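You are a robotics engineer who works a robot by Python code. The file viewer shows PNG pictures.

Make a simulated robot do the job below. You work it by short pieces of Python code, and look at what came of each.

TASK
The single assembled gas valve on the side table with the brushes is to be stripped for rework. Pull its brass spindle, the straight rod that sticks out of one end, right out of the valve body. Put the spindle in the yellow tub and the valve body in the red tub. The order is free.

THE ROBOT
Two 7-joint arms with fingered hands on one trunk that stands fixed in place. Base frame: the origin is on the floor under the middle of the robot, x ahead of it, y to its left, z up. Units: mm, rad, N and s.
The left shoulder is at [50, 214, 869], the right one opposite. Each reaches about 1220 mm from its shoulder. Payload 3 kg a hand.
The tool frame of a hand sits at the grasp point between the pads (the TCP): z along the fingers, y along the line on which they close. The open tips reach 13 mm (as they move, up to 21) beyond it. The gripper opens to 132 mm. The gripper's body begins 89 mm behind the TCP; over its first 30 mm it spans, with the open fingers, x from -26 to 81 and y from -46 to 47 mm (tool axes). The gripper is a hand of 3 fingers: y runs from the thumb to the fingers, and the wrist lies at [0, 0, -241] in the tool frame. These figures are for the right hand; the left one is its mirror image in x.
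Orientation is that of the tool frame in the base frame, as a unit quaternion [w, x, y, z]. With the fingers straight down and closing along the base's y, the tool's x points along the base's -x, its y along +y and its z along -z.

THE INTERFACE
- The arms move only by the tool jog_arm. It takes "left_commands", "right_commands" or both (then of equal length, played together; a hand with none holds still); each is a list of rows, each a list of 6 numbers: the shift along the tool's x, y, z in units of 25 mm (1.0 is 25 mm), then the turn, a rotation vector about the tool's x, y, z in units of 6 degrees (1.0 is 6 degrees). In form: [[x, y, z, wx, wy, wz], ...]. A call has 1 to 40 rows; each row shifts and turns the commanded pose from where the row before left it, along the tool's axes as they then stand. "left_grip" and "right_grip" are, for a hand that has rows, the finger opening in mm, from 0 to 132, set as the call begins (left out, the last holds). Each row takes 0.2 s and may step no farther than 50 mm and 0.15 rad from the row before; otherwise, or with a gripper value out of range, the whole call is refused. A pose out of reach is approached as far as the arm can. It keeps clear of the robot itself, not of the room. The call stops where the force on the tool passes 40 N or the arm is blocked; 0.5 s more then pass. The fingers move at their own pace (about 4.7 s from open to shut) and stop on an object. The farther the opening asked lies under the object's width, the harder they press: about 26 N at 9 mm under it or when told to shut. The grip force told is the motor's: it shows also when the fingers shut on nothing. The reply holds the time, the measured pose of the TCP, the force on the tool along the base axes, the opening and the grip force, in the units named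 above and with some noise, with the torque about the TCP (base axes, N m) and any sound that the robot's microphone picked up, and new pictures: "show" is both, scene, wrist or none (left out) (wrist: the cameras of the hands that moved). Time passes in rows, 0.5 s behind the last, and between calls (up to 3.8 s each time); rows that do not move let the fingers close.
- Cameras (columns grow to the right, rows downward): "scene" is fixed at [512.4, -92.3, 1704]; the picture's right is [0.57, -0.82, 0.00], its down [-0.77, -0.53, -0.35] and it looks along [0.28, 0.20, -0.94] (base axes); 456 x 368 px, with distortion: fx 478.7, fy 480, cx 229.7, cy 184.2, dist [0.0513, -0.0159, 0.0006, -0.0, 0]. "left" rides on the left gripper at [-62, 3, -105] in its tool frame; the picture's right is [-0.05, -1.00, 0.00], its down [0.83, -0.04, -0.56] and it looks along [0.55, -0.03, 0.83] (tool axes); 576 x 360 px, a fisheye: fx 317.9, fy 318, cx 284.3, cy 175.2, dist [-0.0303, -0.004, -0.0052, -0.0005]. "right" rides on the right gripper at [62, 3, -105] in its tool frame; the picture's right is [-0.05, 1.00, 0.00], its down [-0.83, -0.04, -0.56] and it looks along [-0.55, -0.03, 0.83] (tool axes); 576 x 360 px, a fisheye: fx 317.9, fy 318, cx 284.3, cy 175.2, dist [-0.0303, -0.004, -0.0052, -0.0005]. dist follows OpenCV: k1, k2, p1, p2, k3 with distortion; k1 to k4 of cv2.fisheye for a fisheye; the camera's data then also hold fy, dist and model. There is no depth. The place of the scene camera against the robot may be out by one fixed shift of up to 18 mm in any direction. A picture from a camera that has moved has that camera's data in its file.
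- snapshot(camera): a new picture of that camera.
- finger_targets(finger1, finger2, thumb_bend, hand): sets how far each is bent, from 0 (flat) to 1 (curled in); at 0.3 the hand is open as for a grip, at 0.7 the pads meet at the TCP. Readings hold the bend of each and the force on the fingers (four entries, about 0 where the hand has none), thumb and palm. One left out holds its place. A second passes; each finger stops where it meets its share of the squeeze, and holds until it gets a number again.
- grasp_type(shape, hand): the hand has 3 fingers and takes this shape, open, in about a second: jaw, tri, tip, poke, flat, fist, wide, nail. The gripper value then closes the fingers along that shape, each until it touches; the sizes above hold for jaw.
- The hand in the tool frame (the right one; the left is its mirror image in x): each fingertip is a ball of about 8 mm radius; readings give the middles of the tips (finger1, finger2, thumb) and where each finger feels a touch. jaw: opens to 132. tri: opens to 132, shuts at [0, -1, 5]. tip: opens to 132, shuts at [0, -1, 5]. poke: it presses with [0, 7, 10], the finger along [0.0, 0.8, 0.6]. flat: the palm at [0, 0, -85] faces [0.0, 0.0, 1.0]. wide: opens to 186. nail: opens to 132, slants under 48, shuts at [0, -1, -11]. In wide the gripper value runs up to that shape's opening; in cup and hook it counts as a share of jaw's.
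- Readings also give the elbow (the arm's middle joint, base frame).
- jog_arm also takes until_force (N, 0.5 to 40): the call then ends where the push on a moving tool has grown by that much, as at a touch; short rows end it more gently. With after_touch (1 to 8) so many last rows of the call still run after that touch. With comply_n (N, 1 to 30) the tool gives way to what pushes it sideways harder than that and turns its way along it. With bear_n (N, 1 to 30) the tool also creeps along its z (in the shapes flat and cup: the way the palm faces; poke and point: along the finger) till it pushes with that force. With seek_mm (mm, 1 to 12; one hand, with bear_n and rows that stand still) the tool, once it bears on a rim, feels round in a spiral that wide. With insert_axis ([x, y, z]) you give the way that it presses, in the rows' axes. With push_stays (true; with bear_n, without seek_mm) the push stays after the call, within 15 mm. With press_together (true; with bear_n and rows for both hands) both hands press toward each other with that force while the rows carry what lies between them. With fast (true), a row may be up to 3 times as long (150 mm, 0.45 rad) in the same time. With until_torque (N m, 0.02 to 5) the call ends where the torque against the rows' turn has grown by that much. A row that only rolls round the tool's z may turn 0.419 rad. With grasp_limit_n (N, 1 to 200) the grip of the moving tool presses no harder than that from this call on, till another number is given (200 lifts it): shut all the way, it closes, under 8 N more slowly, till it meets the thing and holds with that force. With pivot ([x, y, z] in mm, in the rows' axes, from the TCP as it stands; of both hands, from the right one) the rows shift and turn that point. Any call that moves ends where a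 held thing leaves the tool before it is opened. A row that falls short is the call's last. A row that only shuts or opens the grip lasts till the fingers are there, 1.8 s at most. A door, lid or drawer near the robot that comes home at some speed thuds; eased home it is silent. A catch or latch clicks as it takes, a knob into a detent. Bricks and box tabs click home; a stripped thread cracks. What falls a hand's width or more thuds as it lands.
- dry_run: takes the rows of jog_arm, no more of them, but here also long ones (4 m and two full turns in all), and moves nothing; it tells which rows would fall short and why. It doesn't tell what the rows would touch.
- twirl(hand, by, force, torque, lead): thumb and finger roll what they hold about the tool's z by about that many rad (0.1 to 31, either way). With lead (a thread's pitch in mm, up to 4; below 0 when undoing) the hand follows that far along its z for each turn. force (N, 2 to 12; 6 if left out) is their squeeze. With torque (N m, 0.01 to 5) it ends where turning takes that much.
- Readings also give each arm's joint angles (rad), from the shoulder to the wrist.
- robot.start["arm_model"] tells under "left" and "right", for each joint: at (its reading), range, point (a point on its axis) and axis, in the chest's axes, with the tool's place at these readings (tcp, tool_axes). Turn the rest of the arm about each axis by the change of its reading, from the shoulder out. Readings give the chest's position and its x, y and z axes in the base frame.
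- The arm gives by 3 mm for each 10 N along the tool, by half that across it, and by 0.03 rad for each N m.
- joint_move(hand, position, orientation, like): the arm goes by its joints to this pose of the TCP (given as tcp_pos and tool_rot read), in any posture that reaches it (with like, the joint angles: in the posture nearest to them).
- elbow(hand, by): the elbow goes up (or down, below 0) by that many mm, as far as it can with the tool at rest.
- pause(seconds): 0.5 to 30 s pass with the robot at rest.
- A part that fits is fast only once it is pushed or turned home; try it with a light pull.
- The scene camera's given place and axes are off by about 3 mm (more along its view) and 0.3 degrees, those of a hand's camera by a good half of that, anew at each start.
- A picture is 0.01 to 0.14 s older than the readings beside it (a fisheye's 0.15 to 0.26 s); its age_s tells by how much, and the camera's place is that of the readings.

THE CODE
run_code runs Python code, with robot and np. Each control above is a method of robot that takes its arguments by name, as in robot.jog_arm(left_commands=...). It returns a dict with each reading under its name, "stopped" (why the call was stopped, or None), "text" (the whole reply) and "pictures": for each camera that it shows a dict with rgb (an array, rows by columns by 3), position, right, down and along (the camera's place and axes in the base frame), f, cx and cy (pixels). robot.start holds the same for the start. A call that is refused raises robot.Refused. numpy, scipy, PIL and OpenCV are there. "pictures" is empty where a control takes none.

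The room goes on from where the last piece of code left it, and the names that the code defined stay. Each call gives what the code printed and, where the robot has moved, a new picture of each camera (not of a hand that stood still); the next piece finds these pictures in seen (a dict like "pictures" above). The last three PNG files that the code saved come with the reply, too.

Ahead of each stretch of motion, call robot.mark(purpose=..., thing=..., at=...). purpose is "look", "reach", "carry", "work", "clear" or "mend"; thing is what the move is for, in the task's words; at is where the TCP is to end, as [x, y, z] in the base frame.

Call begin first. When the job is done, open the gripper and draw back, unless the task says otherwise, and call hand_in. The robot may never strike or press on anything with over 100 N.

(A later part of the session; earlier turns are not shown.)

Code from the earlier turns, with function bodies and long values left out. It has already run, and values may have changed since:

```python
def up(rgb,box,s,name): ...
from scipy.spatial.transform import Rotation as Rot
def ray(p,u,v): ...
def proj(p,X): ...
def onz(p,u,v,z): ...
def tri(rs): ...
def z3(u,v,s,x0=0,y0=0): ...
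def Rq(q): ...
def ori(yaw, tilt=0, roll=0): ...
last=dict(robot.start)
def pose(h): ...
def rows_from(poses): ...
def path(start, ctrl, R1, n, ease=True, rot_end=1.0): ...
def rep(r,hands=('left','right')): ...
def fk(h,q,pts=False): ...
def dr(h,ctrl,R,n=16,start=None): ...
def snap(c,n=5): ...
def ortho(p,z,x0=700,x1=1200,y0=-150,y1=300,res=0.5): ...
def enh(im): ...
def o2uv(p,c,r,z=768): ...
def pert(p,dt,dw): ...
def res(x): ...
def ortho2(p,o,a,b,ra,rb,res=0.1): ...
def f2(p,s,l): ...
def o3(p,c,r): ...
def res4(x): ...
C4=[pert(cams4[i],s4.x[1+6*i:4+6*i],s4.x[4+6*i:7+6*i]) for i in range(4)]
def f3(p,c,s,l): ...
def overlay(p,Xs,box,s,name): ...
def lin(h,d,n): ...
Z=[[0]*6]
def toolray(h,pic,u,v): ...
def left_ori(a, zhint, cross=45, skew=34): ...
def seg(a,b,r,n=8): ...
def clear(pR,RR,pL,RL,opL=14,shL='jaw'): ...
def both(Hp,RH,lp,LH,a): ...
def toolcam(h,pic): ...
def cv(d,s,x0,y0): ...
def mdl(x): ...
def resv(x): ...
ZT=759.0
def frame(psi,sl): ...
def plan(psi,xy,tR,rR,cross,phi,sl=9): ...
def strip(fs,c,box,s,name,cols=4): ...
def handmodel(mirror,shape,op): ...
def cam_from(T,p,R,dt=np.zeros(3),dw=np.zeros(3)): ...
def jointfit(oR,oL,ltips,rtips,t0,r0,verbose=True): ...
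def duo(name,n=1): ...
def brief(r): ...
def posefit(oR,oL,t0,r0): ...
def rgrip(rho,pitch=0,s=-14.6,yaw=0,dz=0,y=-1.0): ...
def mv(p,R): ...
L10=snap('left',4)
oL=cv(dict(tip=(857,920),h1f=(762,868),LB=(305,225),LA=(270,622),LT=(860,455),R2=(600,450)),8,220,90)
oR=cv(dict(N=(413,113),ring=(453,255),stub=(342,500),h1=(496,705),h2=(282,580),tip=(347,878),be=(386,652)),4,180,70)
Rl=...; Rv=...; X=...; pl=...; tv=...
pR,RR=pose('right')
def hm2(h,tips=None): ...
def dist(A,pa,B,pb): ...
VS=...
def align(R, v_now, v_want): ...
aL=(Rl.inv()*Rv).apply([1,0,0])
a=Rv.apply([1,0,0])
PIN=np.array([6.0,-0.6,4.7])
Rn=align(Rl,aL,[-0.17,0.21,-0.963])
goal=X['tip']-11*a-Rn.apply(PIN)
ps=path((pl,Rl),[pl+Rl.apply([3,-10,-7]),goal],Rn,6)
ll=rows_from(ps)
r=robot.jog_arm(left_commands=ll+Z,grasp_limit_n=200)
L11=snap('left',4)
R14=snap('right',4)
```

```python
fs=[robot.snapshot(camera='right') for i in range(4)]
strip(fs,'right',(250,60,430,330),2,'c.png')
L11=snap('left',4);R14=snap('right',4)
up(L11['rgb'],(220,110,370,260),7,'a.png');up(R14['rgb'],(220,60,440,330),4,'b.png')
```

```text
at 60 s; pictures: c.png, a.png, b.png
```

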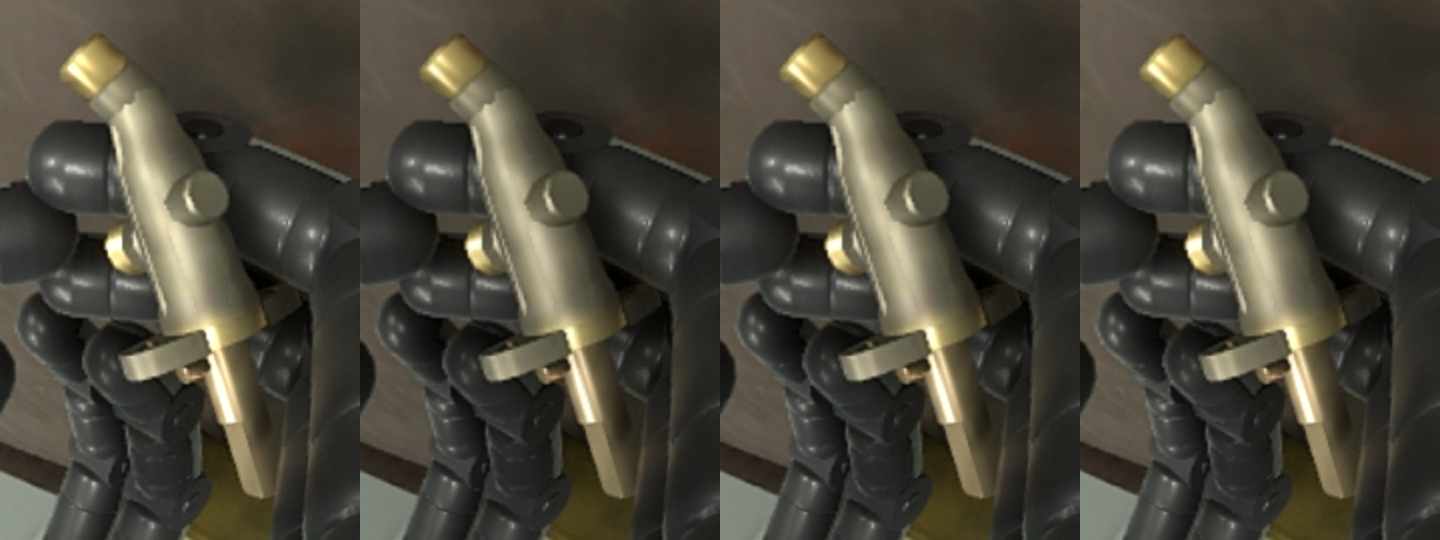

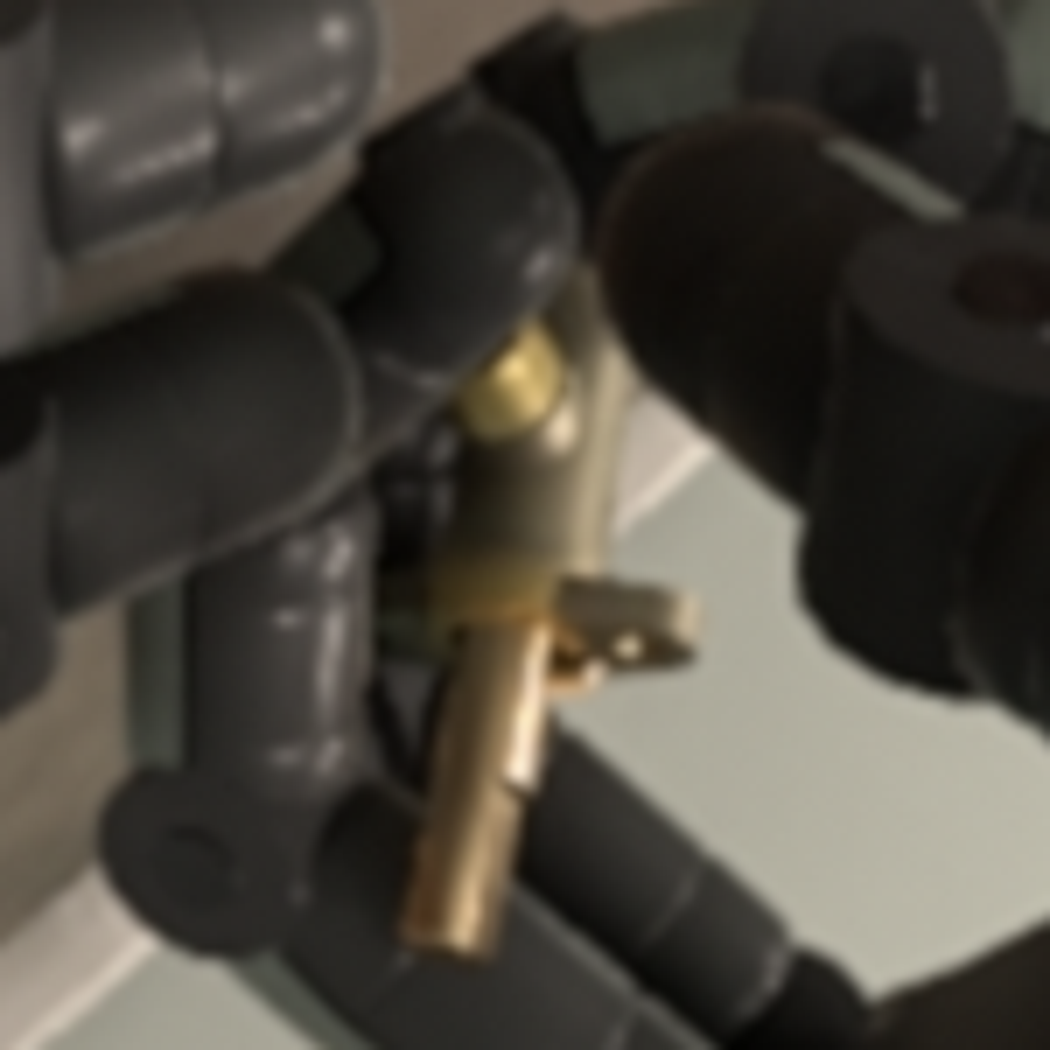

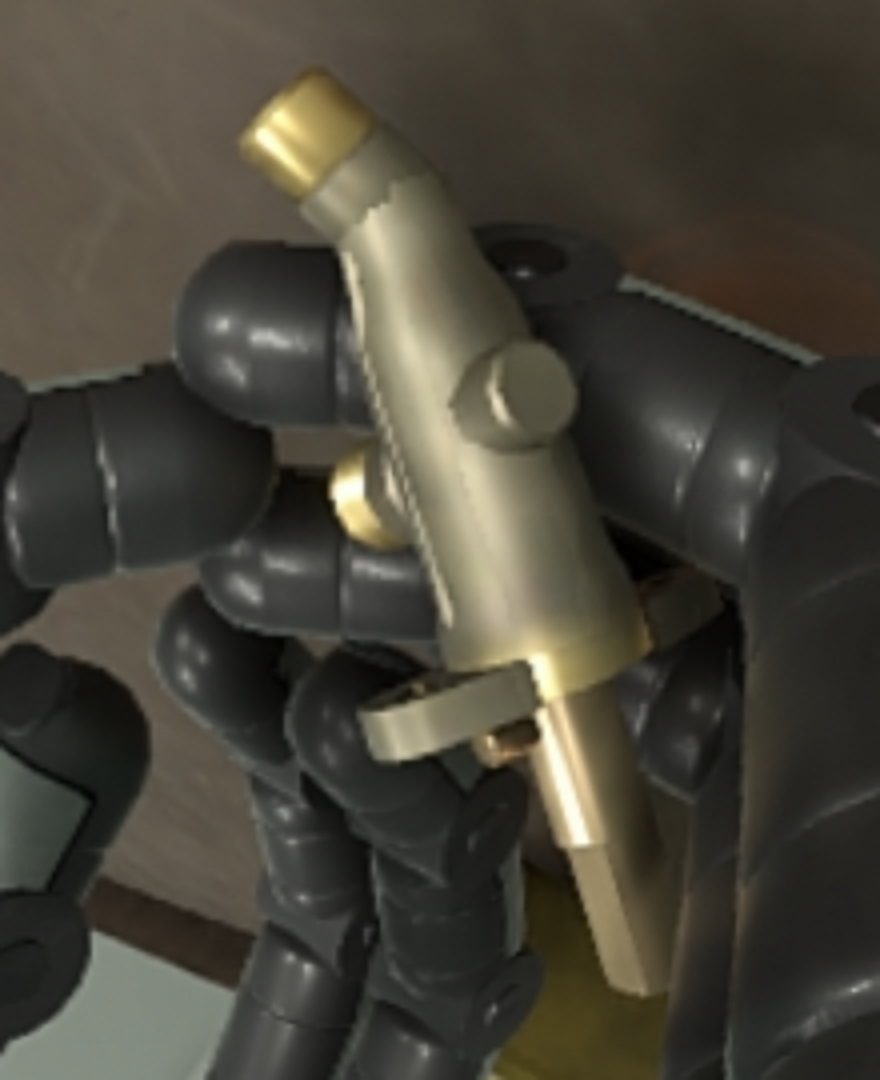

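```python
oL=cv(dict(tip=(448,945),h2f=(630,648),be=(515,585)),7,220,110); oL.update(cv(dict(LB=(275,220),LA=(262,620),LT=(858,452)),8,220,90))
oR=cv(dict(N=(277,105),ring=(392,215),stub=(537,390),tip=(660,975),be=(545,625),port=(378,490)),4,220,60)
(X,tv,Rv,pl,Rl,cr,cl),xs=jointfit(oR,oL,dict(LB=[-11.9,14.4,5.1],LA=[11.9,14.4,5.1],LT=[0,-15.4,4.1]),{},[-5,15,-40],[1.8,-.5,0])
pR,RR=pose('right');pL,RL=pose('left')
print('right frame: be',RR.inv().apply(tv-pR),'tip',RR.inv().apply(X['tip']-pR),'axis',(RR.inv()*Rv).apply([1,0,0]),'port',(RR.inv()*Rv).apply([0,1,0]),'portend',RR.inv().apply(X['port']-pR),'g',RR.inv().apply([0,0,-1]))
print('left frame: tip',Rl.inv().apply(X['tip']-pl),'be',Rl.inv().apply(tv-pl),'axis',(Rl.inv()*Rv).apply([1,0,0]),'port',(Rl.inv()*Rv).apply([0,1,0]))
print(tv,Rv.as_matrix().T)
a=Rv.apply([1,0,0]); res_=[]
HL=hm2('left');HR=hm2('right')
for sg in(1,-1):
  for cross in range(-60,91,15):
    for phi in range(0,360,15):
        c,s=np.radians(cross),np.radians(40)
        dL=np.array([sg*np.cos(s)*np.sin(c),-np.sin(s)*np.sin(c),np.cos(c)]); nL=np.array([sg*np.sin(s),np.cos(s),0])
        nW=Rv.apply([0,np.cos(np.radians(phi)),np.sin(np.radians(phi))])
        R=Rot.align_vectors([-a,nW],[dL,nL])[0]; p=X['tip']-10*a-R.apply([6*sg,-.6,4.7])
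        res_.append((round(np.degrees((Rl.inv()*R).magnitude())),sg,cross,phi,dist(HL,(p,R),HR,(pR,RR)),dist(HL,(p,R),VS,(tv,Rv)),R.apply([0,0,1])))
for q in sorted([q for q in res_ if q[4]>3 and q[5]>1],key=lambda q:q[0])[:14]: print(q)
```

```text
cost 16.020104815487436 scale 0.9455021245146594 Lerr [ 1.436  0.079 -0.296] rcam [ 0.096  0.543 -0.657] lcam [ 1.316  1.665 -3.316] tip+ 3.245818317386118
[[ 0.583  0.01  -1.065 -0.109  1.148 -0.403 -0.867  1.954 -0.212 -0.502  0.56  -0.16 ]
 [ 0.519 -1.152 -0.54  -0.277  3.744  0.137 -0.034 -4.415  2.683 -0.813  0.362  0.793]]
right frame: be [  0.946  21.615 -38.643] tip [-21.039  30.329 -54.217] axis [-0.776  0.308 -0.55 ] port [-0.63  -0.373  0.681] portend [  0.72   10.559 -18.646] g [0.285 0.536 0.795]
left frame: tip [59.476 -0.317  6.613] be [45.827 -5.238 30.93 ] axis [ 0.482  0.174 -0.859] port [-0.849  0.336 -0.408]
[740.35   28.142 815.162] [[-0.469  0.732  0.494]
 [ 0.778  0.607 -0.161]
 [-0.418  0.309 -0.855]]
at 60 s; pictures: none, as the robot has not moved
```

```python
pR,RR=pose('right');pL,RL=pose('left')
Rs=ori(80,-6,-4); gs=np.array([776,22,767.])
psR=path((pR,RR),[(pR+gs)/2+[0,0,-10],gs],Rs,12)
psL=path((pL,RL),[pL+np.array([2,32,14.])],RL,6); psL+=[psL[-1]]*6
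for q1,q2 in zip(psR,psL):
    print(dist(HR,q1,HL,q2),round(((q1[1].apply(HR[:,:3])+q1[0])[:,2]-HR[:,3]).min()-ZT,1),q1[1].inv().apply([0,0,-1]))
print(robot.dry_run(right_commands=rows_from(psR),left_commands=rows_from(psL))['text'])
```

```text
5.0 29.4 [0.285 0.536 0.795]
8.8 28.1 [0.278 0.512 0.813]
15.5 26.3 [0.267 0.477 0.837]
24.1 24.2 [0.253 0.431 0.866]
33.0 22.1 [0.237 0.377 0.896]
40.6 20.3 [0.219 0.315 0.924]
45.6 17.7 [0.199 0.25  0.948]
46.3 15.0 [0.179 0.183 0.967]
44.1 12.9 [0.159 0.117 0.98 ]
42.2 11.2 [0.141 0.056 0.988]
40.7 10.1 [0.126 0.003 0.992]
39.8 9.4 [ 0.113 -0.04   0.993]
39.1 9.0 [ 0.105 -0.069  0.992]
every row is in reach
left fingertips at the last pose, as now bent (base frame): [[795.0, 97.0, 819.0], [771.0, 95.0, 823.0], [789.0, 79.0, 844.0]]
right fingertips at the last pose, as now bent (base frame): [[773.0, 10.0, 777.0], [777.0, 33.0, 779.0], [783.0, 20.0, 779.0]]
at 63 s; pictures: scene
```

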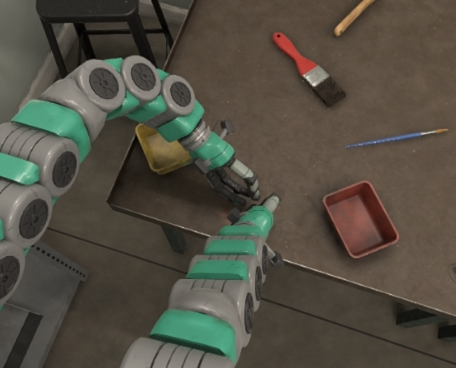

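```python
robot.mark(purpose='mend',thing='gas valve',at=list(gs))
r=robot.jog_arm(right_commands=rows_from(psR),left_commands=rows_from(psL)); brief(r); print(r['right_joint angles'],pose('right')[1].inv().apply([0,0,-1]))
```

```text
stopped None t 66.0 {}
left {'tcp_pos': [787.5, 91.1, 836.0], 'contact_force': [-0.1, 0.2, -0.1], 'moment': [0.0, 0.03, 0.04], 'opening': 13.1, 'finger_force': 0.0, 'finger forces': [0.1, 0.0, 0.0, 0.0, 0.0, 0.0], 'fingertips': [[-12.0, 13.6, 4.8], [12.2, 14.7, 4.9], [-0.8, -15.3, 4.0]]}
right {'tcp_pos': [777.5, 22.3, 767.4], 'contact_force': [-0.1, -0.7, -0.2], 'moment': [0.01, -0.02, -0.02], 'opening': 0.1, 'finger_force': 2.9, 'finger forces': [0.1, 0.1, 0.0, 0.0, 0.0, 0.0], 'fingertips': [[11.7, 3.1, -10.8], [-11.8, 2.7, -11.4], [0.2, -6.8, -13.0]]}
[-0.581, 0.449, 0.22, 0.075, 0.024, 0.501, -2.824] [ 0.105 -0.063  0.992]
at 66 s; pictures: scene, right, left
```

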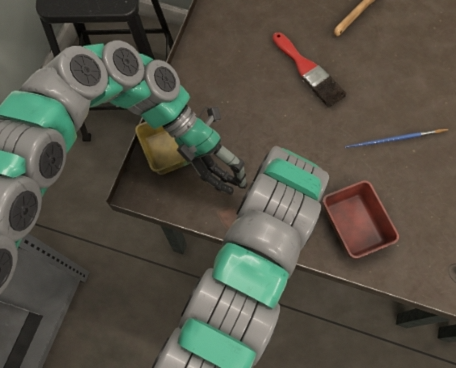

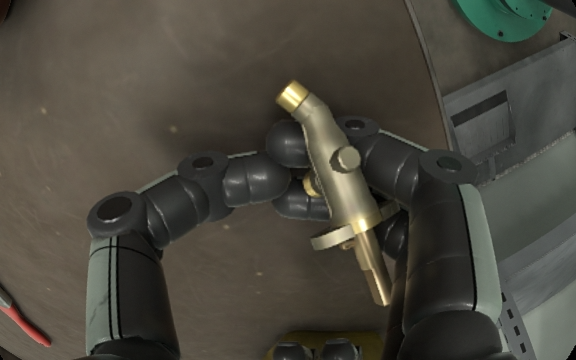

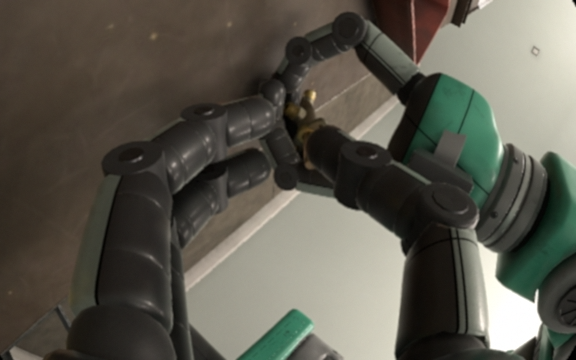

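```python
pR,RR=pose('right')
Rs=ori(78,-4,-17); gs=np.array([774,22,766.])
psR=path((pR,RR),[gs],Rs,6)
H2=hm2('right',[[12,14.5,-11],[-12,14.5,-11],[0,-15,-12.3]])
print([round(((q[1].apply(H2[:,:3])+q[0])[:,2]-H2[:,3]).min()-ZT,1) for q in psR],dist(H2,psR[-1],HL,pose('left')))
t=robot.dry_run(right_commands=rows_from(psR))['text'];print(t)
if t.startswith('every'):
    robot.mark(purpose='mend',thing='gas valve',at=list(gs))
    r=robot.jog_arm(right_commands=rows_from(psR)+Z,right_grip=12); brief(r)
```

```text
[np.float64(8.9), np.float64(9.1), np.float64(8.9), np.float64(6.9), np.float64(4.6), np.float64(2.7), np.float64(1.5)] 34.1
every row is in reach
right fingertips at the last pose, as now bent (base frame): [[771.0, 9.0, 776.0], [776.0, 33.0, 778.0], [782.0, 19.0, 776.0]]
stopped None t 68.2 {}
left {'tcp_pos': [787.9, 91.5, 836.0], 'contact_force': [0.0, -0.5, -0.9], 'moment': [0.03, 0.02, -0.01], 'opening': 13.1, 'finger_force': 0.0, 'finger forces': [0.1, 0.0, 0.0, 0.0, 0.0, 0.0], 'fingertips': [[-12.0, 13.6, 4.8], [12.2, 14.7, 4.9], [-0.8, -15.3, 4.0]]}
right {'tcp_pos': [771.2, 22.5, 766.8], 'contact_force': [0.1, -0.4, -0.5], 'moment': [-0.03, -0.01, 0.01], 'opening': 12.2, 'finger_force': 0.0, 'finger forces': [0.8, 0.1, 0.0, 0.1, 0.7, 0.0], 'fingertips': [[10.7, 14.0, -9.8], [-12.6, 14.2, -11.6], [-0.3, -15.9, -11.8]], 'touch': [[8.5, 9.8, -13.3], None, [1.2, -9.3, -16.1]]}
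at 68 s; pictures: scene, right
```

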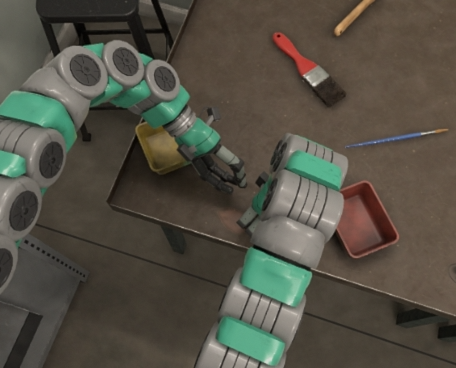

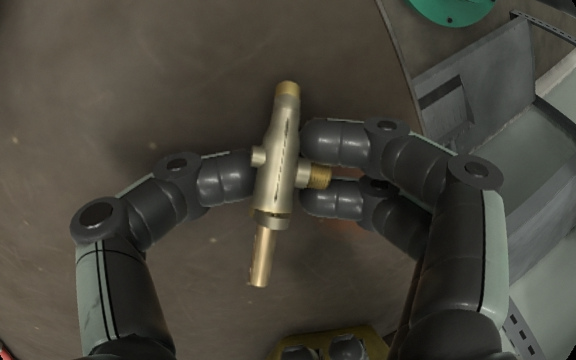

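```python
r=robot.pause(seconds=0.5); brief(r)
L12=snap('left',4);R15=snap('right',4)
up(L12['rgb'],(220,60,370,210),7,'a.png');up(R15['rgb'],(180,60,400,330),4,'b.png')
```

```text
stopped None t 69.1 {}
left {'tcp_pos': [787.8, 91.6, 835.9], 'contact_force': [-0.1, -0.7, 0.4], 'mean force': [-0.27, -0.35, -0.16], 'moment': [0.03, 0.0, 0.02], 'opening': 13.1, 'finger_force': 0.0, 'finger forces': [0.1, 0.1, 0.0, 0.0, 0.0, 0.0], 'fingertips': [[-12.0, 13.6, 4.8], [12.2, 14.7, 4.9], [-0.8, -15.3, 4.0]]}
right {'tcp_pos': [771.4, 22.6, 767.1], 'contact_force': [0.3, -0.2, 0.2], 'mean force': [-0.39, 0.23, -0.24], 'moment': [0.0, 0.02, 0.0], 'opening': 11.6, 'finger_force': 0.1, 'finger forces': [1.0, 0.1, 0.0, 0.0, 0.9, 0.0], 'fingertips': [[11.6, 13.7, -10.9], [-12.6, 14.2, -11.6], [-0.2, -14.5, -12.0]], 'touch': [[7.9, 9.7, -13.3], None, [0.5, -9.2, -15.4]]}
at 70 s; pictures: scene, a.png, b.png
```

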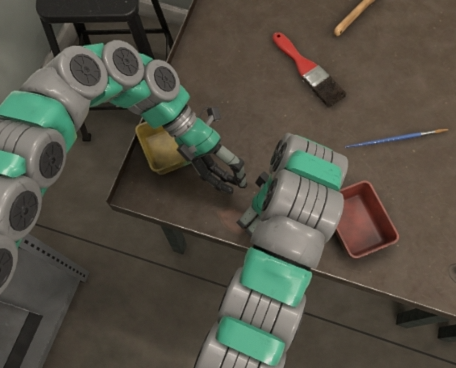

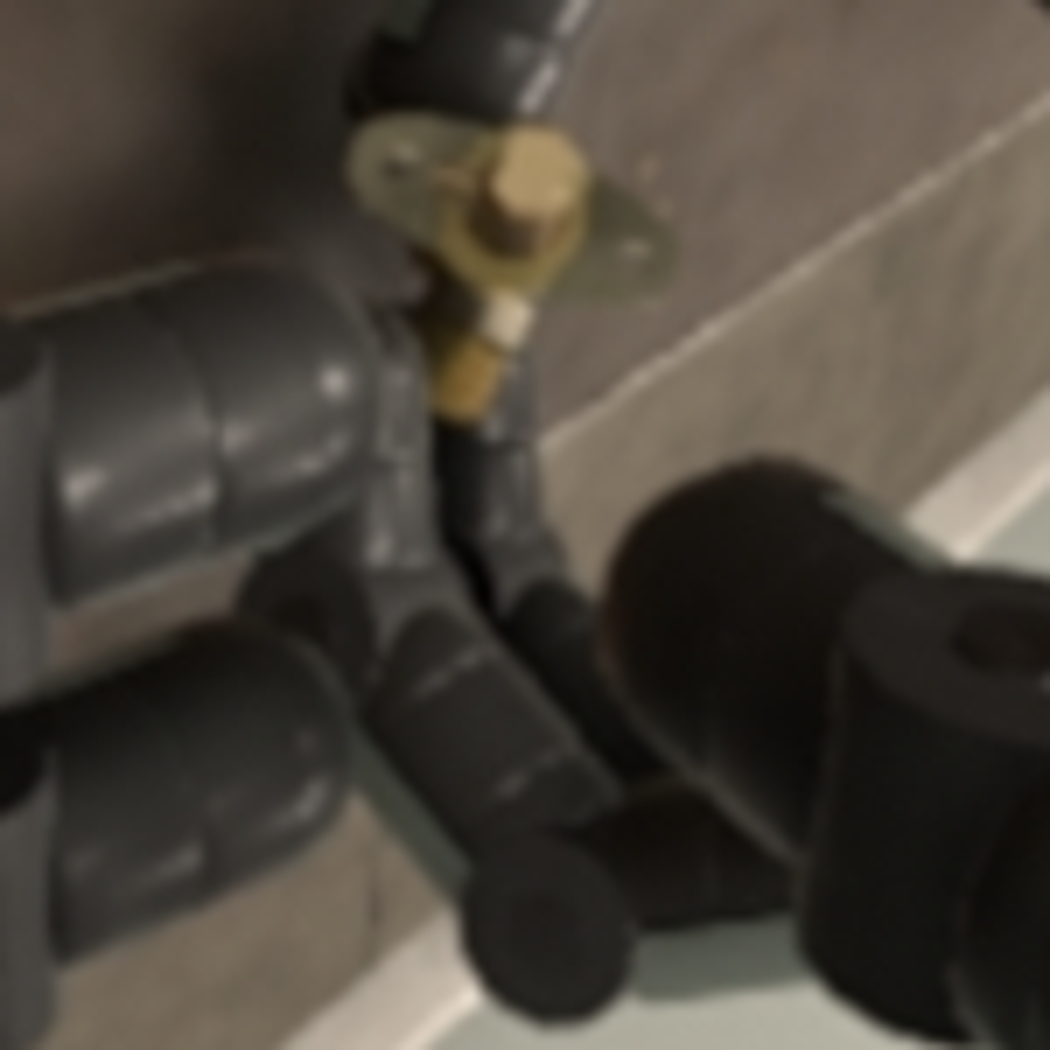

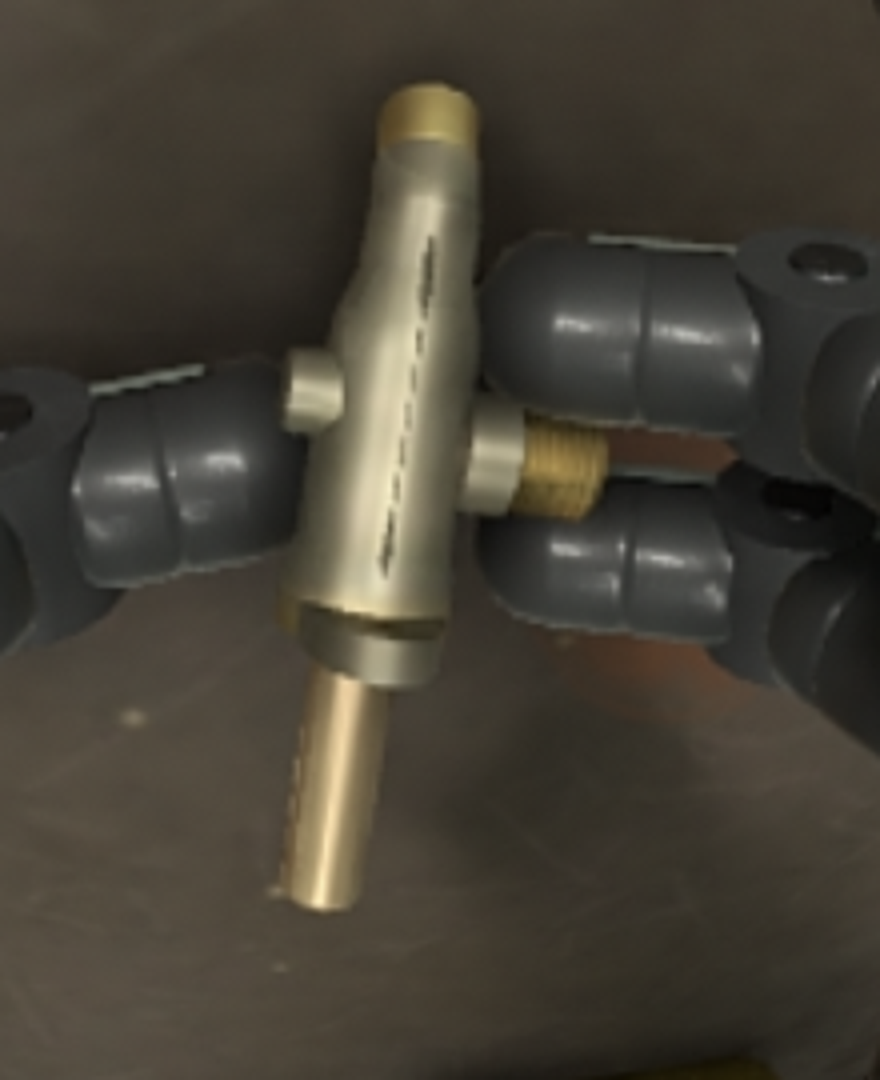

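```python
oL=cv(dict(tip=(540,170),h2f=(402,167),h1f=(630,250),LB=(232,403),LA=(217,752),LT=(752,605)),7,220,60)
oR=cv(dict(N=(430,108),stub=(290,388),tip=(322,893),be=(366,605),port=(590,472)),4,180,60)
(X,tv,Rv,pl,Rl,cr,cl),xs=jointfit(oR,oL,dict(LB=[-11.9,14.4,5.1],LA=[11.9,14.6,5.1],LT=[0,-15.4,4.1]),{},[-10,-3,-26],[.2,-.5,0])
pR,RR=pose('right');pL,RL=pose('left')
print('right frame: be',RR.inv().apply(tv-pR),'tip',RR.inv().apply(X['tip']-pR),'axis',(RR.inv()*Rv).apply([1,0,0]),'port',(RR.inv()*Rv).apply([0,1,0]),'portend',RR.inv().apply(X['port']-pR),'g',RR.inv().apply([0,0,-1]))
print('left frame: tip',Rl.inv().apply(X['tip']-pl),'be',Rl.inv().apply(tv-pl),'axis',(Rl.inv()*Rv).apply([1,0,0]),'port',(Rl.inv()*Rv).apply([0,1,0]))
print(tv,Rv.as_matrix().T,X['N'])
a=Rv.apply([1,0,0]); res_=[]
HL=hm2('left');HR=hm2('right')
for sg in(1,-1):
  for cross in range(-40,71,10):
    for phi in range(-180,180,10):
        c,s=np.radians(cross),np.radians(40)
        dL=np.array([sg*np.cos(s)*np.sin(c),-np.sin(s)*np.sin(c),np.cos(c)]); nL=np.array([sg*np.sin(s),np.cos(s),0])
        dL=dL-0.06*nL;dL/=np.linalg.norm(dL); nL=nL-dL*(nL@dL)
        nW=Rv.apply([0,np.cos(np.radians(phi)),np.sin(np.radians(phi))])
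        R=Rot.align_vectors([-a,nW],[dL,nL])[0]; p=X['tip']-11*a-R.apply([6*sg,-.6,4.7])
        ang=round(np.degrees((Rl.inv()*R).magnitude()))
        if ang<70: res_.append((ang,sg,cross,phi,dist(HL,(p,R),HR,(pR,RR)),dist(HL,(p,R),VS,(tv,Rv)),round(float(((R.apply(HL[:,:3])+p)[:,2]-HL[:,3]).min()-ZT),1),R.apply([0,0,1]),p,R))
for q in sorted([q for q in res_ if q[4]>3 and q[5]>1 and q[6]>3],key=lambda q:q[0])[:20]: print(q[:8])
```

```text
cost 4.462702499167152 scale 0.9613032291120499 Lerr [-0.237  0.587 -0.016] rcam [ 0.331 -0.206 -0.09 ] lcam [ 2.045  1.378 -2.053] tip+ 1.171909335667655
[[-0.001 -0.233 -0.039 -0.553  1.165 -0.226 -0.085  0.305 -0.357  0.793 -0.364]
 [ 0.818 -0.414 -0.178  0.753 -0.87  -0.137 -0.346  0.597 -1.224  0.433  0.721]]
right frame: be [ -7.032  -5.161 -22.851] tip [-29.801 -10.406 -35.692] axis [-0.854 -0.197 -0.482] port [-0.266  0.961  0.078] portend [  0.49   15.156 -14.46 ] g [ 0.086 -0.235  0.968]
left frame: tip [-9.176 -4.557 57.522] be [ 2.177 -4.186 81.643] axis [-0.426 -0.014 -0.905] port [ 0.856  0.319 -0.408]
[782.629  25.635 788.616] [[ 0.46   0.738  0.494]
 [-0.884  0.435  0.173]
 [-0.087 -0.516  0.852]] [763.169  -3.581 762.625]
(30, 1, 0, -20, 3.3, 4.2, 5.4, array([-0.507, -0.702, -0.501]))
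(35, 1, 0, -10, 3.2, 4.2, 6.5, array([-0.51 , -0.706, -0.492]))
(36, -1, 0, -140, 4.0, 4.2, 9.4, array([-0.415, -0.737, -0.534]))
(39, -1, 0, -80, 4.1, 4.2, 18.0, array([-0.463, -0.702, -0.541]))
(42, 1, 0, 0, 3.6, 4.2, 8.5, array([-0.512, -0.711, -0.482]))
(43, -1, -10, -70, 4.1, 4.2, 18.6, array([-0.316, -0.729, -0.608]))
(44, -1, 0, -150, 4.8, 4.2, 6.9, array([-0.41 , -0.744, -0.527]))
(48, 1, 10, 10, 3.4, 4.2, 10.7, array([-0.516, -0.604, -0.607]))
(48, -1, 0, -70, 5.7, 4.2, 19.4, array([-0.472, -0.699, -0.537]))
(50, 1, 0, 10, 3.9, 4.2, 9.5, array([-0.512, -0.717, -0.474]))
(52, 1, 10, -80, 3.2, 3.3, 11.2, array([-0.302, -0.75 , -0.588]))
(52, -1, -10, -60, 4.8, 4.2, 20.2, array([-0.333, -0.707, -0.624]))
(53, -1, 0, -160, 4.2, 4.2, 5.2, array([-0.407, -0.751, -0.52 ]))
(56, -1, 0, -60, 4.7, 4.2, 21.2, array([-0.481, -0.697, -0.532]))
(56, -1, 10, -160, 4.8, 4.1, 9.9, array([-0.44 , -0.629, -0.641]))
(58, 1, 0, 20, 3.3, 4.2, 10.4, array([-0.51 , -0.723, -0.466]))
(59, 1, 20, -90, 5.1, 2.1, 13.4, array([-0.124, -0.812, -0.57 ]))
(61, 1, 10, -90, 4.6, 4.1, 11.9, array([-0.293, -0.771, -0.566]))
(62, -1, -10, -50, 4.0, 4.2, 22.1, array([-0.354, -0.686, -0.635]))
(62, -1, 0, -170, 4.4, 4.2, 4.4, array([-0.406, -0.757, -0.512]))
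at 70 s; pictures: none, as the robot has not moved
```

```python
YT=np.array([onz(C4[0],*z3(*q,3),812) for q in[(404,379),(551,323),(612,458),(464,521)]]); print(YT)
TUB=np.array(sum([seg(YT[i],YT[(i+1)%4],3,15) for i in range(4)],[])); I0=(np.zeros(3),Rot.identity())
def lpose(sg,cross,phi,depth=10.5,skew=40):
    c,s=np.radians(cross),np.radians(skew)
    dL=np.array([sg*np.cos(s)*np.sin(c),-np.sin(s)*np.sin(c),np.cos(c)]); nL=np.array([sg*np.sin(s),np.cos(s),0])
    dL=dL-0.06*nL;dL/=np.linalg.norm(dL); nL=nL-dL*(nL@dL)
    nW=Rv.apply([0,np.cos(np.radians(phi)),np.sin(np.radians(phi))])
    R=Rot.align_vectors([-a,nW],[dL,nL])[0]; return X['tip']-depth*a-R.apply([6*sg,-.6,4.7]),R
def low(H,q): return round(float(((q[1].apply(H[:,:3])+q[0])[:,2]-H[:,3]).min()-ZT),1)
for cross in(15,25,35,45):
    for phi in(-60,-75,-90,-105):
        q=lpose(1,cross,phi); ps=path((pl,Rl),[q[0]+a*30,q[0]],q[1],10,rot_end=0.8)
        print(cross,phi,round(np.degrees((Rl.inv()*q[1]).magnitude())),q[1].apply([0,0,1]),[min(v) for v in zip(*[(dist(HL,u,HR,(pR,RR)),dist(HL,u,VS,(tv,Rv)),low(HL,u),dist(HL,u,TUB,I0)) for u in ps])],robot.dry_run(left_commands=rows_from(ps))['text'][:100].split('\n')[0])
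```

```text
[[780.978 337.961 812.   ]
 [874.213 280.6   812.   ]
 [814.615 184.877 812.   ]
 [721.087 239.279 812.   ]]
15 -60 33 [-0.255 -0.704 -0.663] [-8.1, 3.3, 13.6, 25.0] left hand would fall short: row 6, 7 (row 6: joint 6 at its end (1 is at the shoulder); short by 6.0
15 -75 46 [-0.225 -0.75  -0.621] [-0.1, 2.9, 12.5, 24.7] left hand would fall short: row 7 (row 7: joint 6 at its end (1 is at the shoulder); short by 6.0 mm
15 -90 60 [-0.21  -0.794 -0.57 ] [6.1, 3.5, 12.9, 24.5] left hand would fall short: row 8 (row 8: joint 6 at its end (1 is at the shoulder); short by 5.0 mm
15 -105 74 [-0.21  -0.833 -0.512] [7.4, 4.2, 14.9, 23.2] left hand would fall short: row 8, 9 (row 8: joint 6 at its end (1 is at the shoulder); short by 6.0
25 -60 33 [-0.094 -0.682 -0.725] [-11.8, 1.6, 16.1, 25.8] every row is in reach
25 -75 45 [-0.054 -0.756 -0.653] [-2.7, 2.2, 14.4, 25.6] every row is in reach
25 -90 59 [-0.038 -0.824 -0.566] [2.8, 1.7, 14.3, 25.2] every row is in reach
25 -105 73 [-0.048 -0.881 -0.471] [7.2, 3.5, 15.7, 19.3] every row is in reach
35 -60 35 [ 0.07  -0.639 -0.766] [-14.8, 0.9, 17.1, 26.1] every row is in reach
35 -75 46 [ 0.12  -0.738 -0.664] [-9.8, 1.3, 16.2, 26.1] every row is in reach
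35 -90 59 [ 0.135 -0.828 -0.545] [-2.7, 0.8, 15.4, 25.7] every row is in reach
35 -105 73 [ 0.116 -0.902 -0.416] [3.0, 1.5, 16.1, 14.9] every row is in reach
45 -60 39 [ 0.232 -0.577 -0.783] [-14.9, 1.6, 17.3, 26.1] every row is in reach
45 -75 49 [ 0.289 -0.698 -0.656] [-16.5, 0.3, 16.6, 26.1] every row is in reach
45 -90 61 [ 0.304 -0.807 -0.507] [-8.4, 1.3, 16.3, 26.1] every row is in reach
45 -105 74 [ 0.276 -0.896 -0.347] [-1.7, 0.4, 16.3, 0.9] every row is in reach
at 70 s; pictures: scene
```

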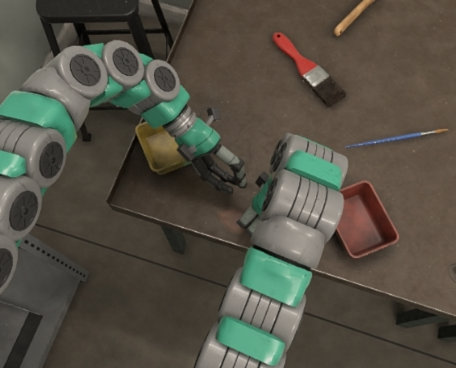

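```python
q=lpose(1,24,-103,depth=3); ps=path((pl,Rl),[q[0]+a*25,q[0]],q[1],13,rot_end=0.85); ll=rows_from(ps)
t=robot.dry_run(left_commands=ll)['text'];print(t,np.linalg.norm(np.array(ll)[:,3:],axis=1).max())
if t.startswith('every'):
    robot.mark(purpose='mend',thing='brass spindle',at=list(q[0]-7*a))
    r=robot.jog_arm(left_commands=ll+Z); brief(r); print(r['left_joint angles'])
    L13=snap('left',4);R16=snap('right',4)
    up(L13['rgb'],(220,90,370,210),8,'a.png');up(R16['rgb'],(160,60,400,360),3,'b.png')
```

```text
every row is in reach
left fingertips at the last pose, as now bent (base frame): [[814.0, 37.0, 806.0], [802.0, 48.0, 788.0], [783.0, 37.0, 812.0]] 1.3915537876046753
stopped None t 72.6 {}
left {'tcp_pos': [795.0, 44.0, 806.1], 'contact_force': [1.0, -0.7, 0.3], 'moment': [0.0, 0.03, 0.02], 'opening': 13.1, 'finger_force': 0.1, 'finger forces': [0.1, 0.1, 0.0, 0.1, 0.0, 0.1], 'fingertips': [[-12.0, 13.6, 4.8], [12.2, 14.7, 4.9], [-0.8, -15.3, 4.0]]}
right {'tcp_pos': [771.4, 22.3, 767.1], 'contact_force': [-0.1, -0.2, -0.6], 'moment': [-0.02, 0.0, -0.03], 'opening': 11.5, 'finger_force': 0.0, 'finger forces': [1.0, 0.0, 0.1, 0.0, 1.0, 0.0], 'fingertips': [[11.6, 13.7, -10.9], [-12.6, 14.2, -11.6], [-0.2, -14.5, -12.0]], 'touch': [[7.8, 9.9, -13.2], None, [2.2, -9.0, -16.2]]}
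[-0.183, 0.501, 0.25, 0.086, 0.935, 0.581, 0.155]
at 73 s; pictures: scene, left, a.png, b.png
```

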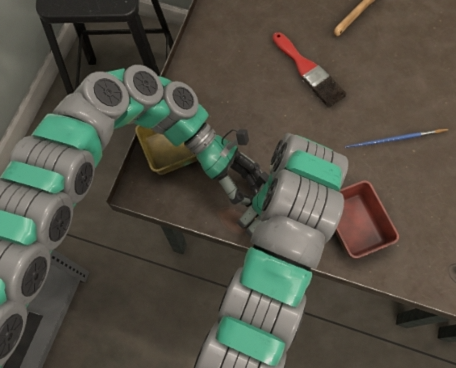

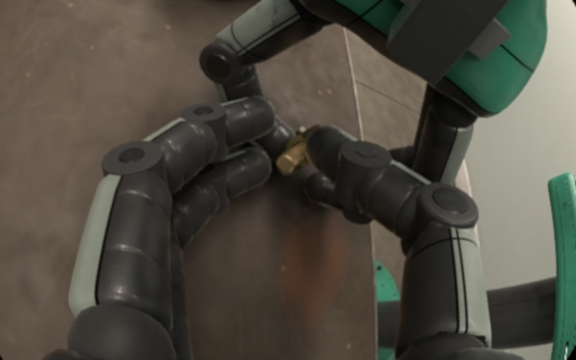

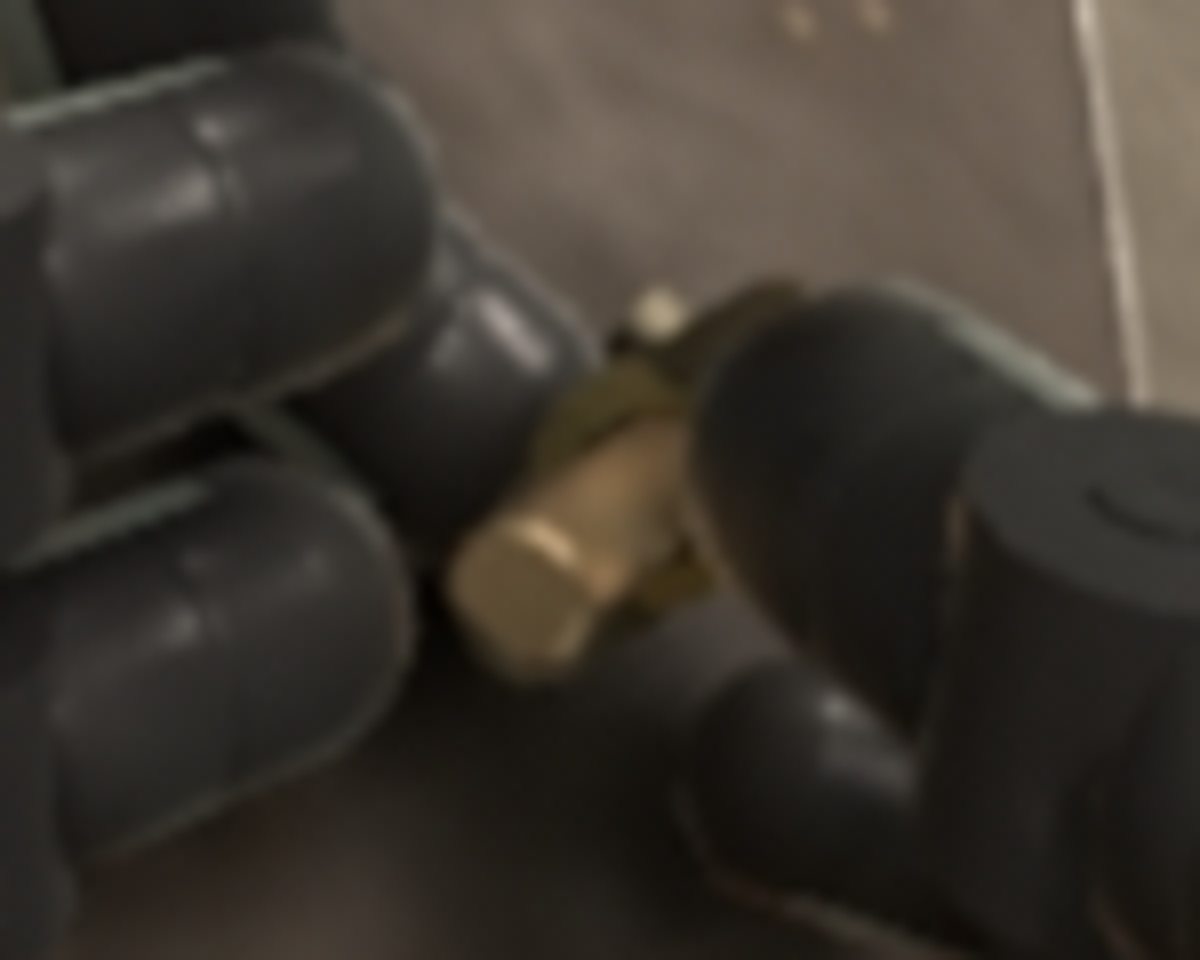

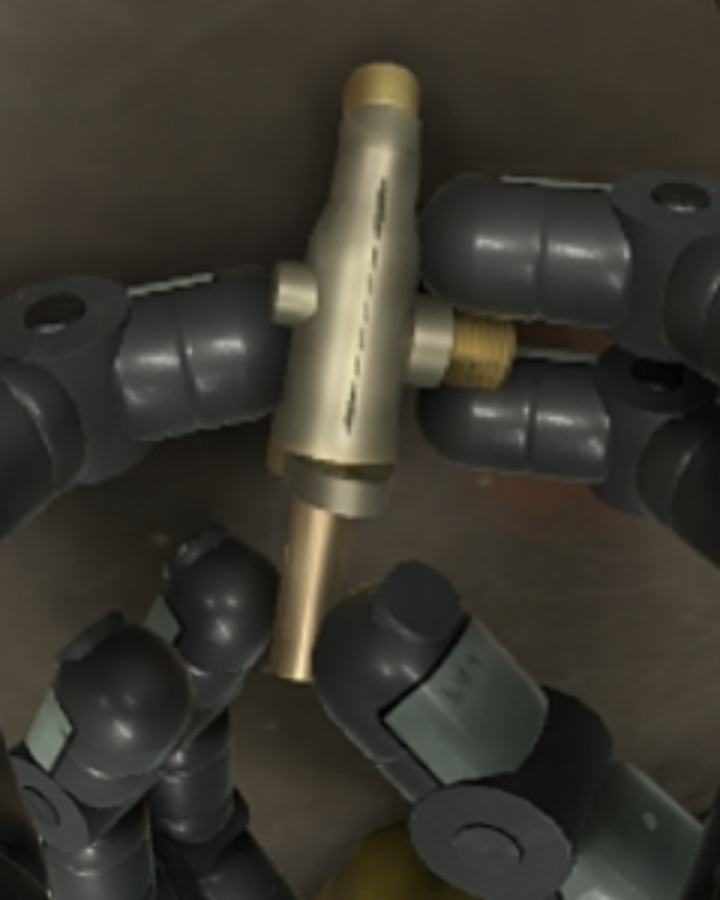

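```python
oRv=cv(dict(N=(430,108),stub=(290,388),tip=(322,893),be=(366,605),port=(590,472)),4,180,60)
oL=cv(dict(tip=(519,604),LB=(272,215),LA=(263,613),LT=(858,452),R2=(805,785)),8,220,90)
oR=dict(oRv); oR.update(cv(dict(LA=(218,597),LB=(122,692),LT=(388,660)),3,160,60))
lt=dict(LB=[-11.9,14.4,5.3],LA=[11.9,14.5,5.3],LT=[0,-15.4,4.1])
(X,tv,Rv,pl,Rl,cr,cl),xs=jointfit(oR,oL,lt,dict(R2=[-11.9,14.2,-11.3]),[-10,-3,-26],[.2,-.5,0])
def centring():
    aL=(Rl.inv()*Rv).apply([1,0,0]); tL=Rl.inv().apply(X['tip']-pl)
    A_=np.array([11.9,7.3,5.3]);T_=np.array([0,-7.8,3.6]); n=(A_-T_)/np.linalg.norm(A_-T_); m=np.cross(aL,n);m/=np.linalg.norm(m); c=(A_+T_)/2+0.25*n
    d=(tL-c)@aL; s=(tL-c)@m; nn=(tL-d*aL-c)@n
    print(tL,aL,'depth',round(d,2),'side',round(s,2),m,'normal',round(nn,2),'n.a',round(n@aL,3)); return aL,tL,c
aL,tL,c=centring()
sh=tL-10.5*aL-c; print(sh)
r=robot.jog_arm(left_commands=[[*(sh/25/2),0,0,0]]*2+Z); brief(r)
L13=snap('left',4);R16=snap('right',4)
up(L13['rgb'],(220,90,370,210),8,'a.png');up(R16['rgb'],(170,160,370,340),5,'b.png')
```

```text
cost 5.690239213398207 scale 0.9714683522398921 Lerr [ 0.753 -1.895  0.157] rcam [ 0.533  1.384 -1.054] lcam [ 1.654  1.55  -2.997] tip+ 1.3490662962562538
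[[-0.12   0.344 -0.296 -0.41   0.384  1.32  -1.796  0.403  0.084 -0.437  0.135 -0.205  0.274]
 [ 0.276 -0.075 -0.22   0.94  -0.908 -0.101  0.187 -0.035  0.044 -0.838  0.6    0.586 -0.256]]
[ 5.956  1.284 -1.609] [-0.258  0.319 -0.912] depth 6.01 side 1.59 [ 0.742 -0.54  -0.399] normal 0.36 n.a 0.01
[ 2.566 -2.008  3.494]
stopped None t 74.5 {}
left {'tcp_pos': [793.8, 40.5, 802.7], 'contact_force': [-0.6, 0.2, 0.0], 'moment': [0.02, 0.03, -0.01], 'opening': 13.1, 'finger_force': 0.1, 'finger forces': [0.0, 0.1, 0.1, 0.0, 0.0, 0.1], 'fingertips': [[-12.0, 13.6, 4.8], [12.2, 14.7, 4.9], [-0.8, -15.3, 4.0]]}
right {'tcp_pos': [771.4, 22.5, 767.2], 'contact_force': [0.1, 0.6, -0.4], 'moment': [-0.01, 0.0, 0.0], 'opening': 12.7, 'finger_force': 0.1, 'finger forces': [0.9, 0.1, 0.1, 0.1, 0.7, 0.1], 'fingertips': [[11.6, 13.7, -10.9], [-12.6, 14.2, -11.6], [-0.2, -14.5, -12.0]], 'touch': [[7.7, 10.1, -12.9], None, [0.3, -9.1, -16.9]]}
at 75 s; pictures: scene, left, a.png, b.png
```

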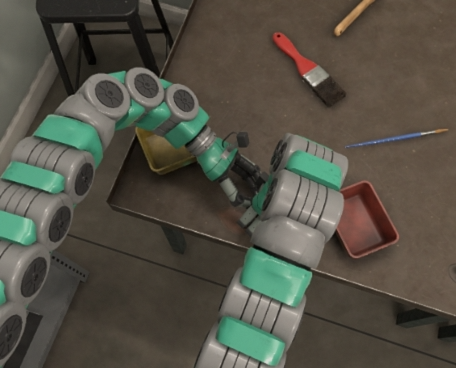

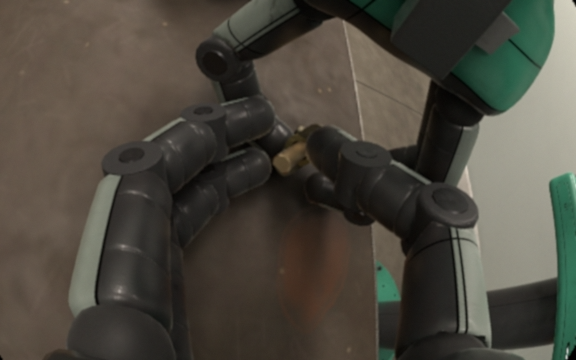

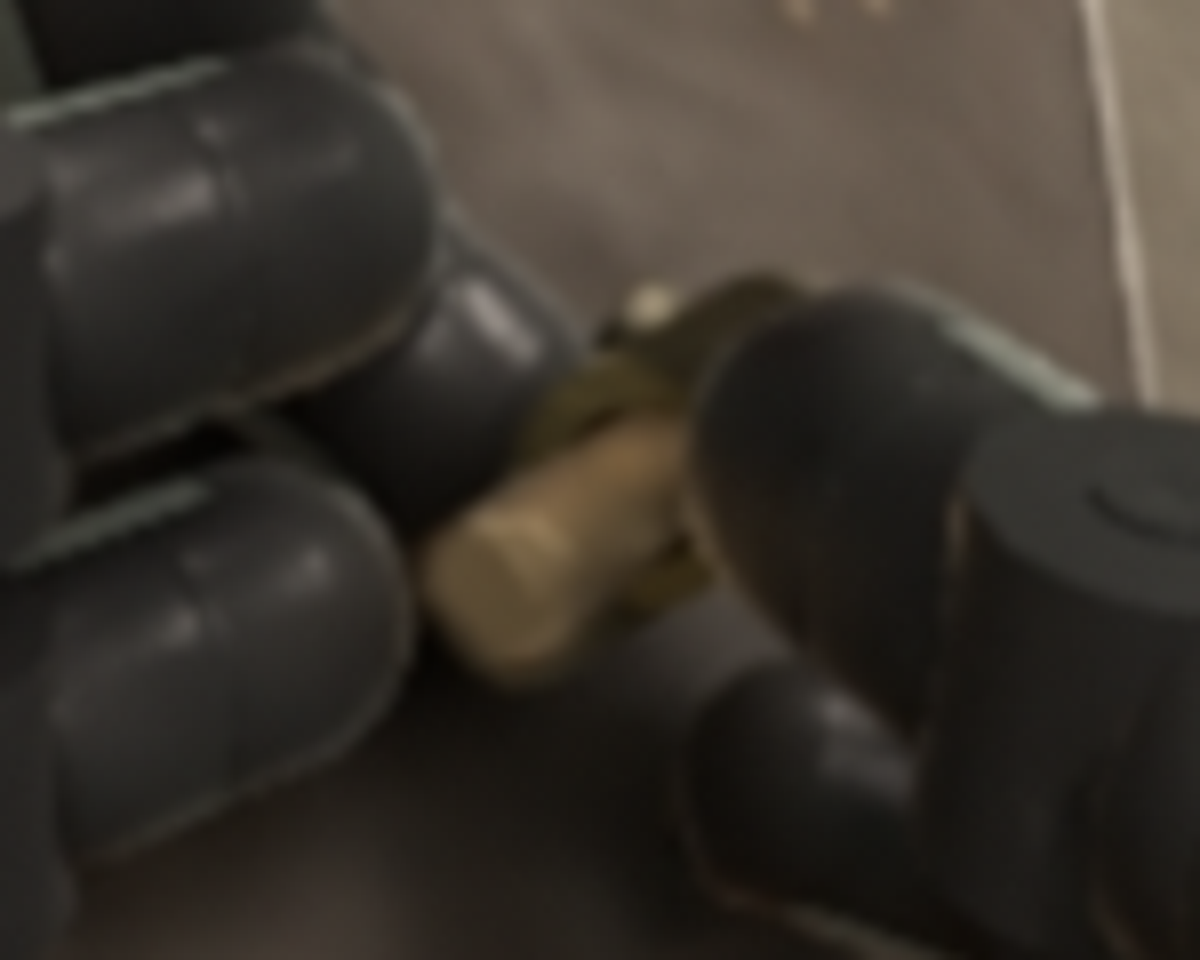

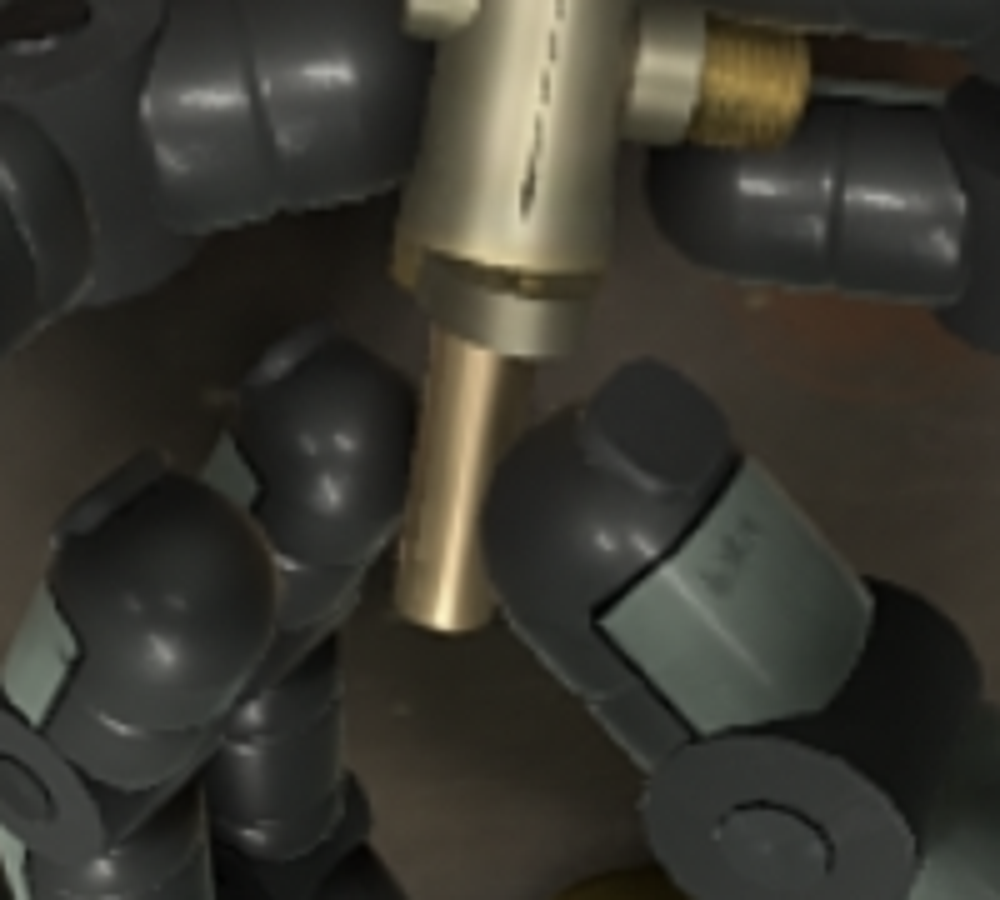

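```python
L13=snap('left',4);R16=snap('right',4)
up(L13['rgb'],(220,90,370,210),8,'a.png');up(R16['rgb'],(170,160,370,340),5,'b.png')
```

```text
at 75 s; pictures: a.png, b.png
```

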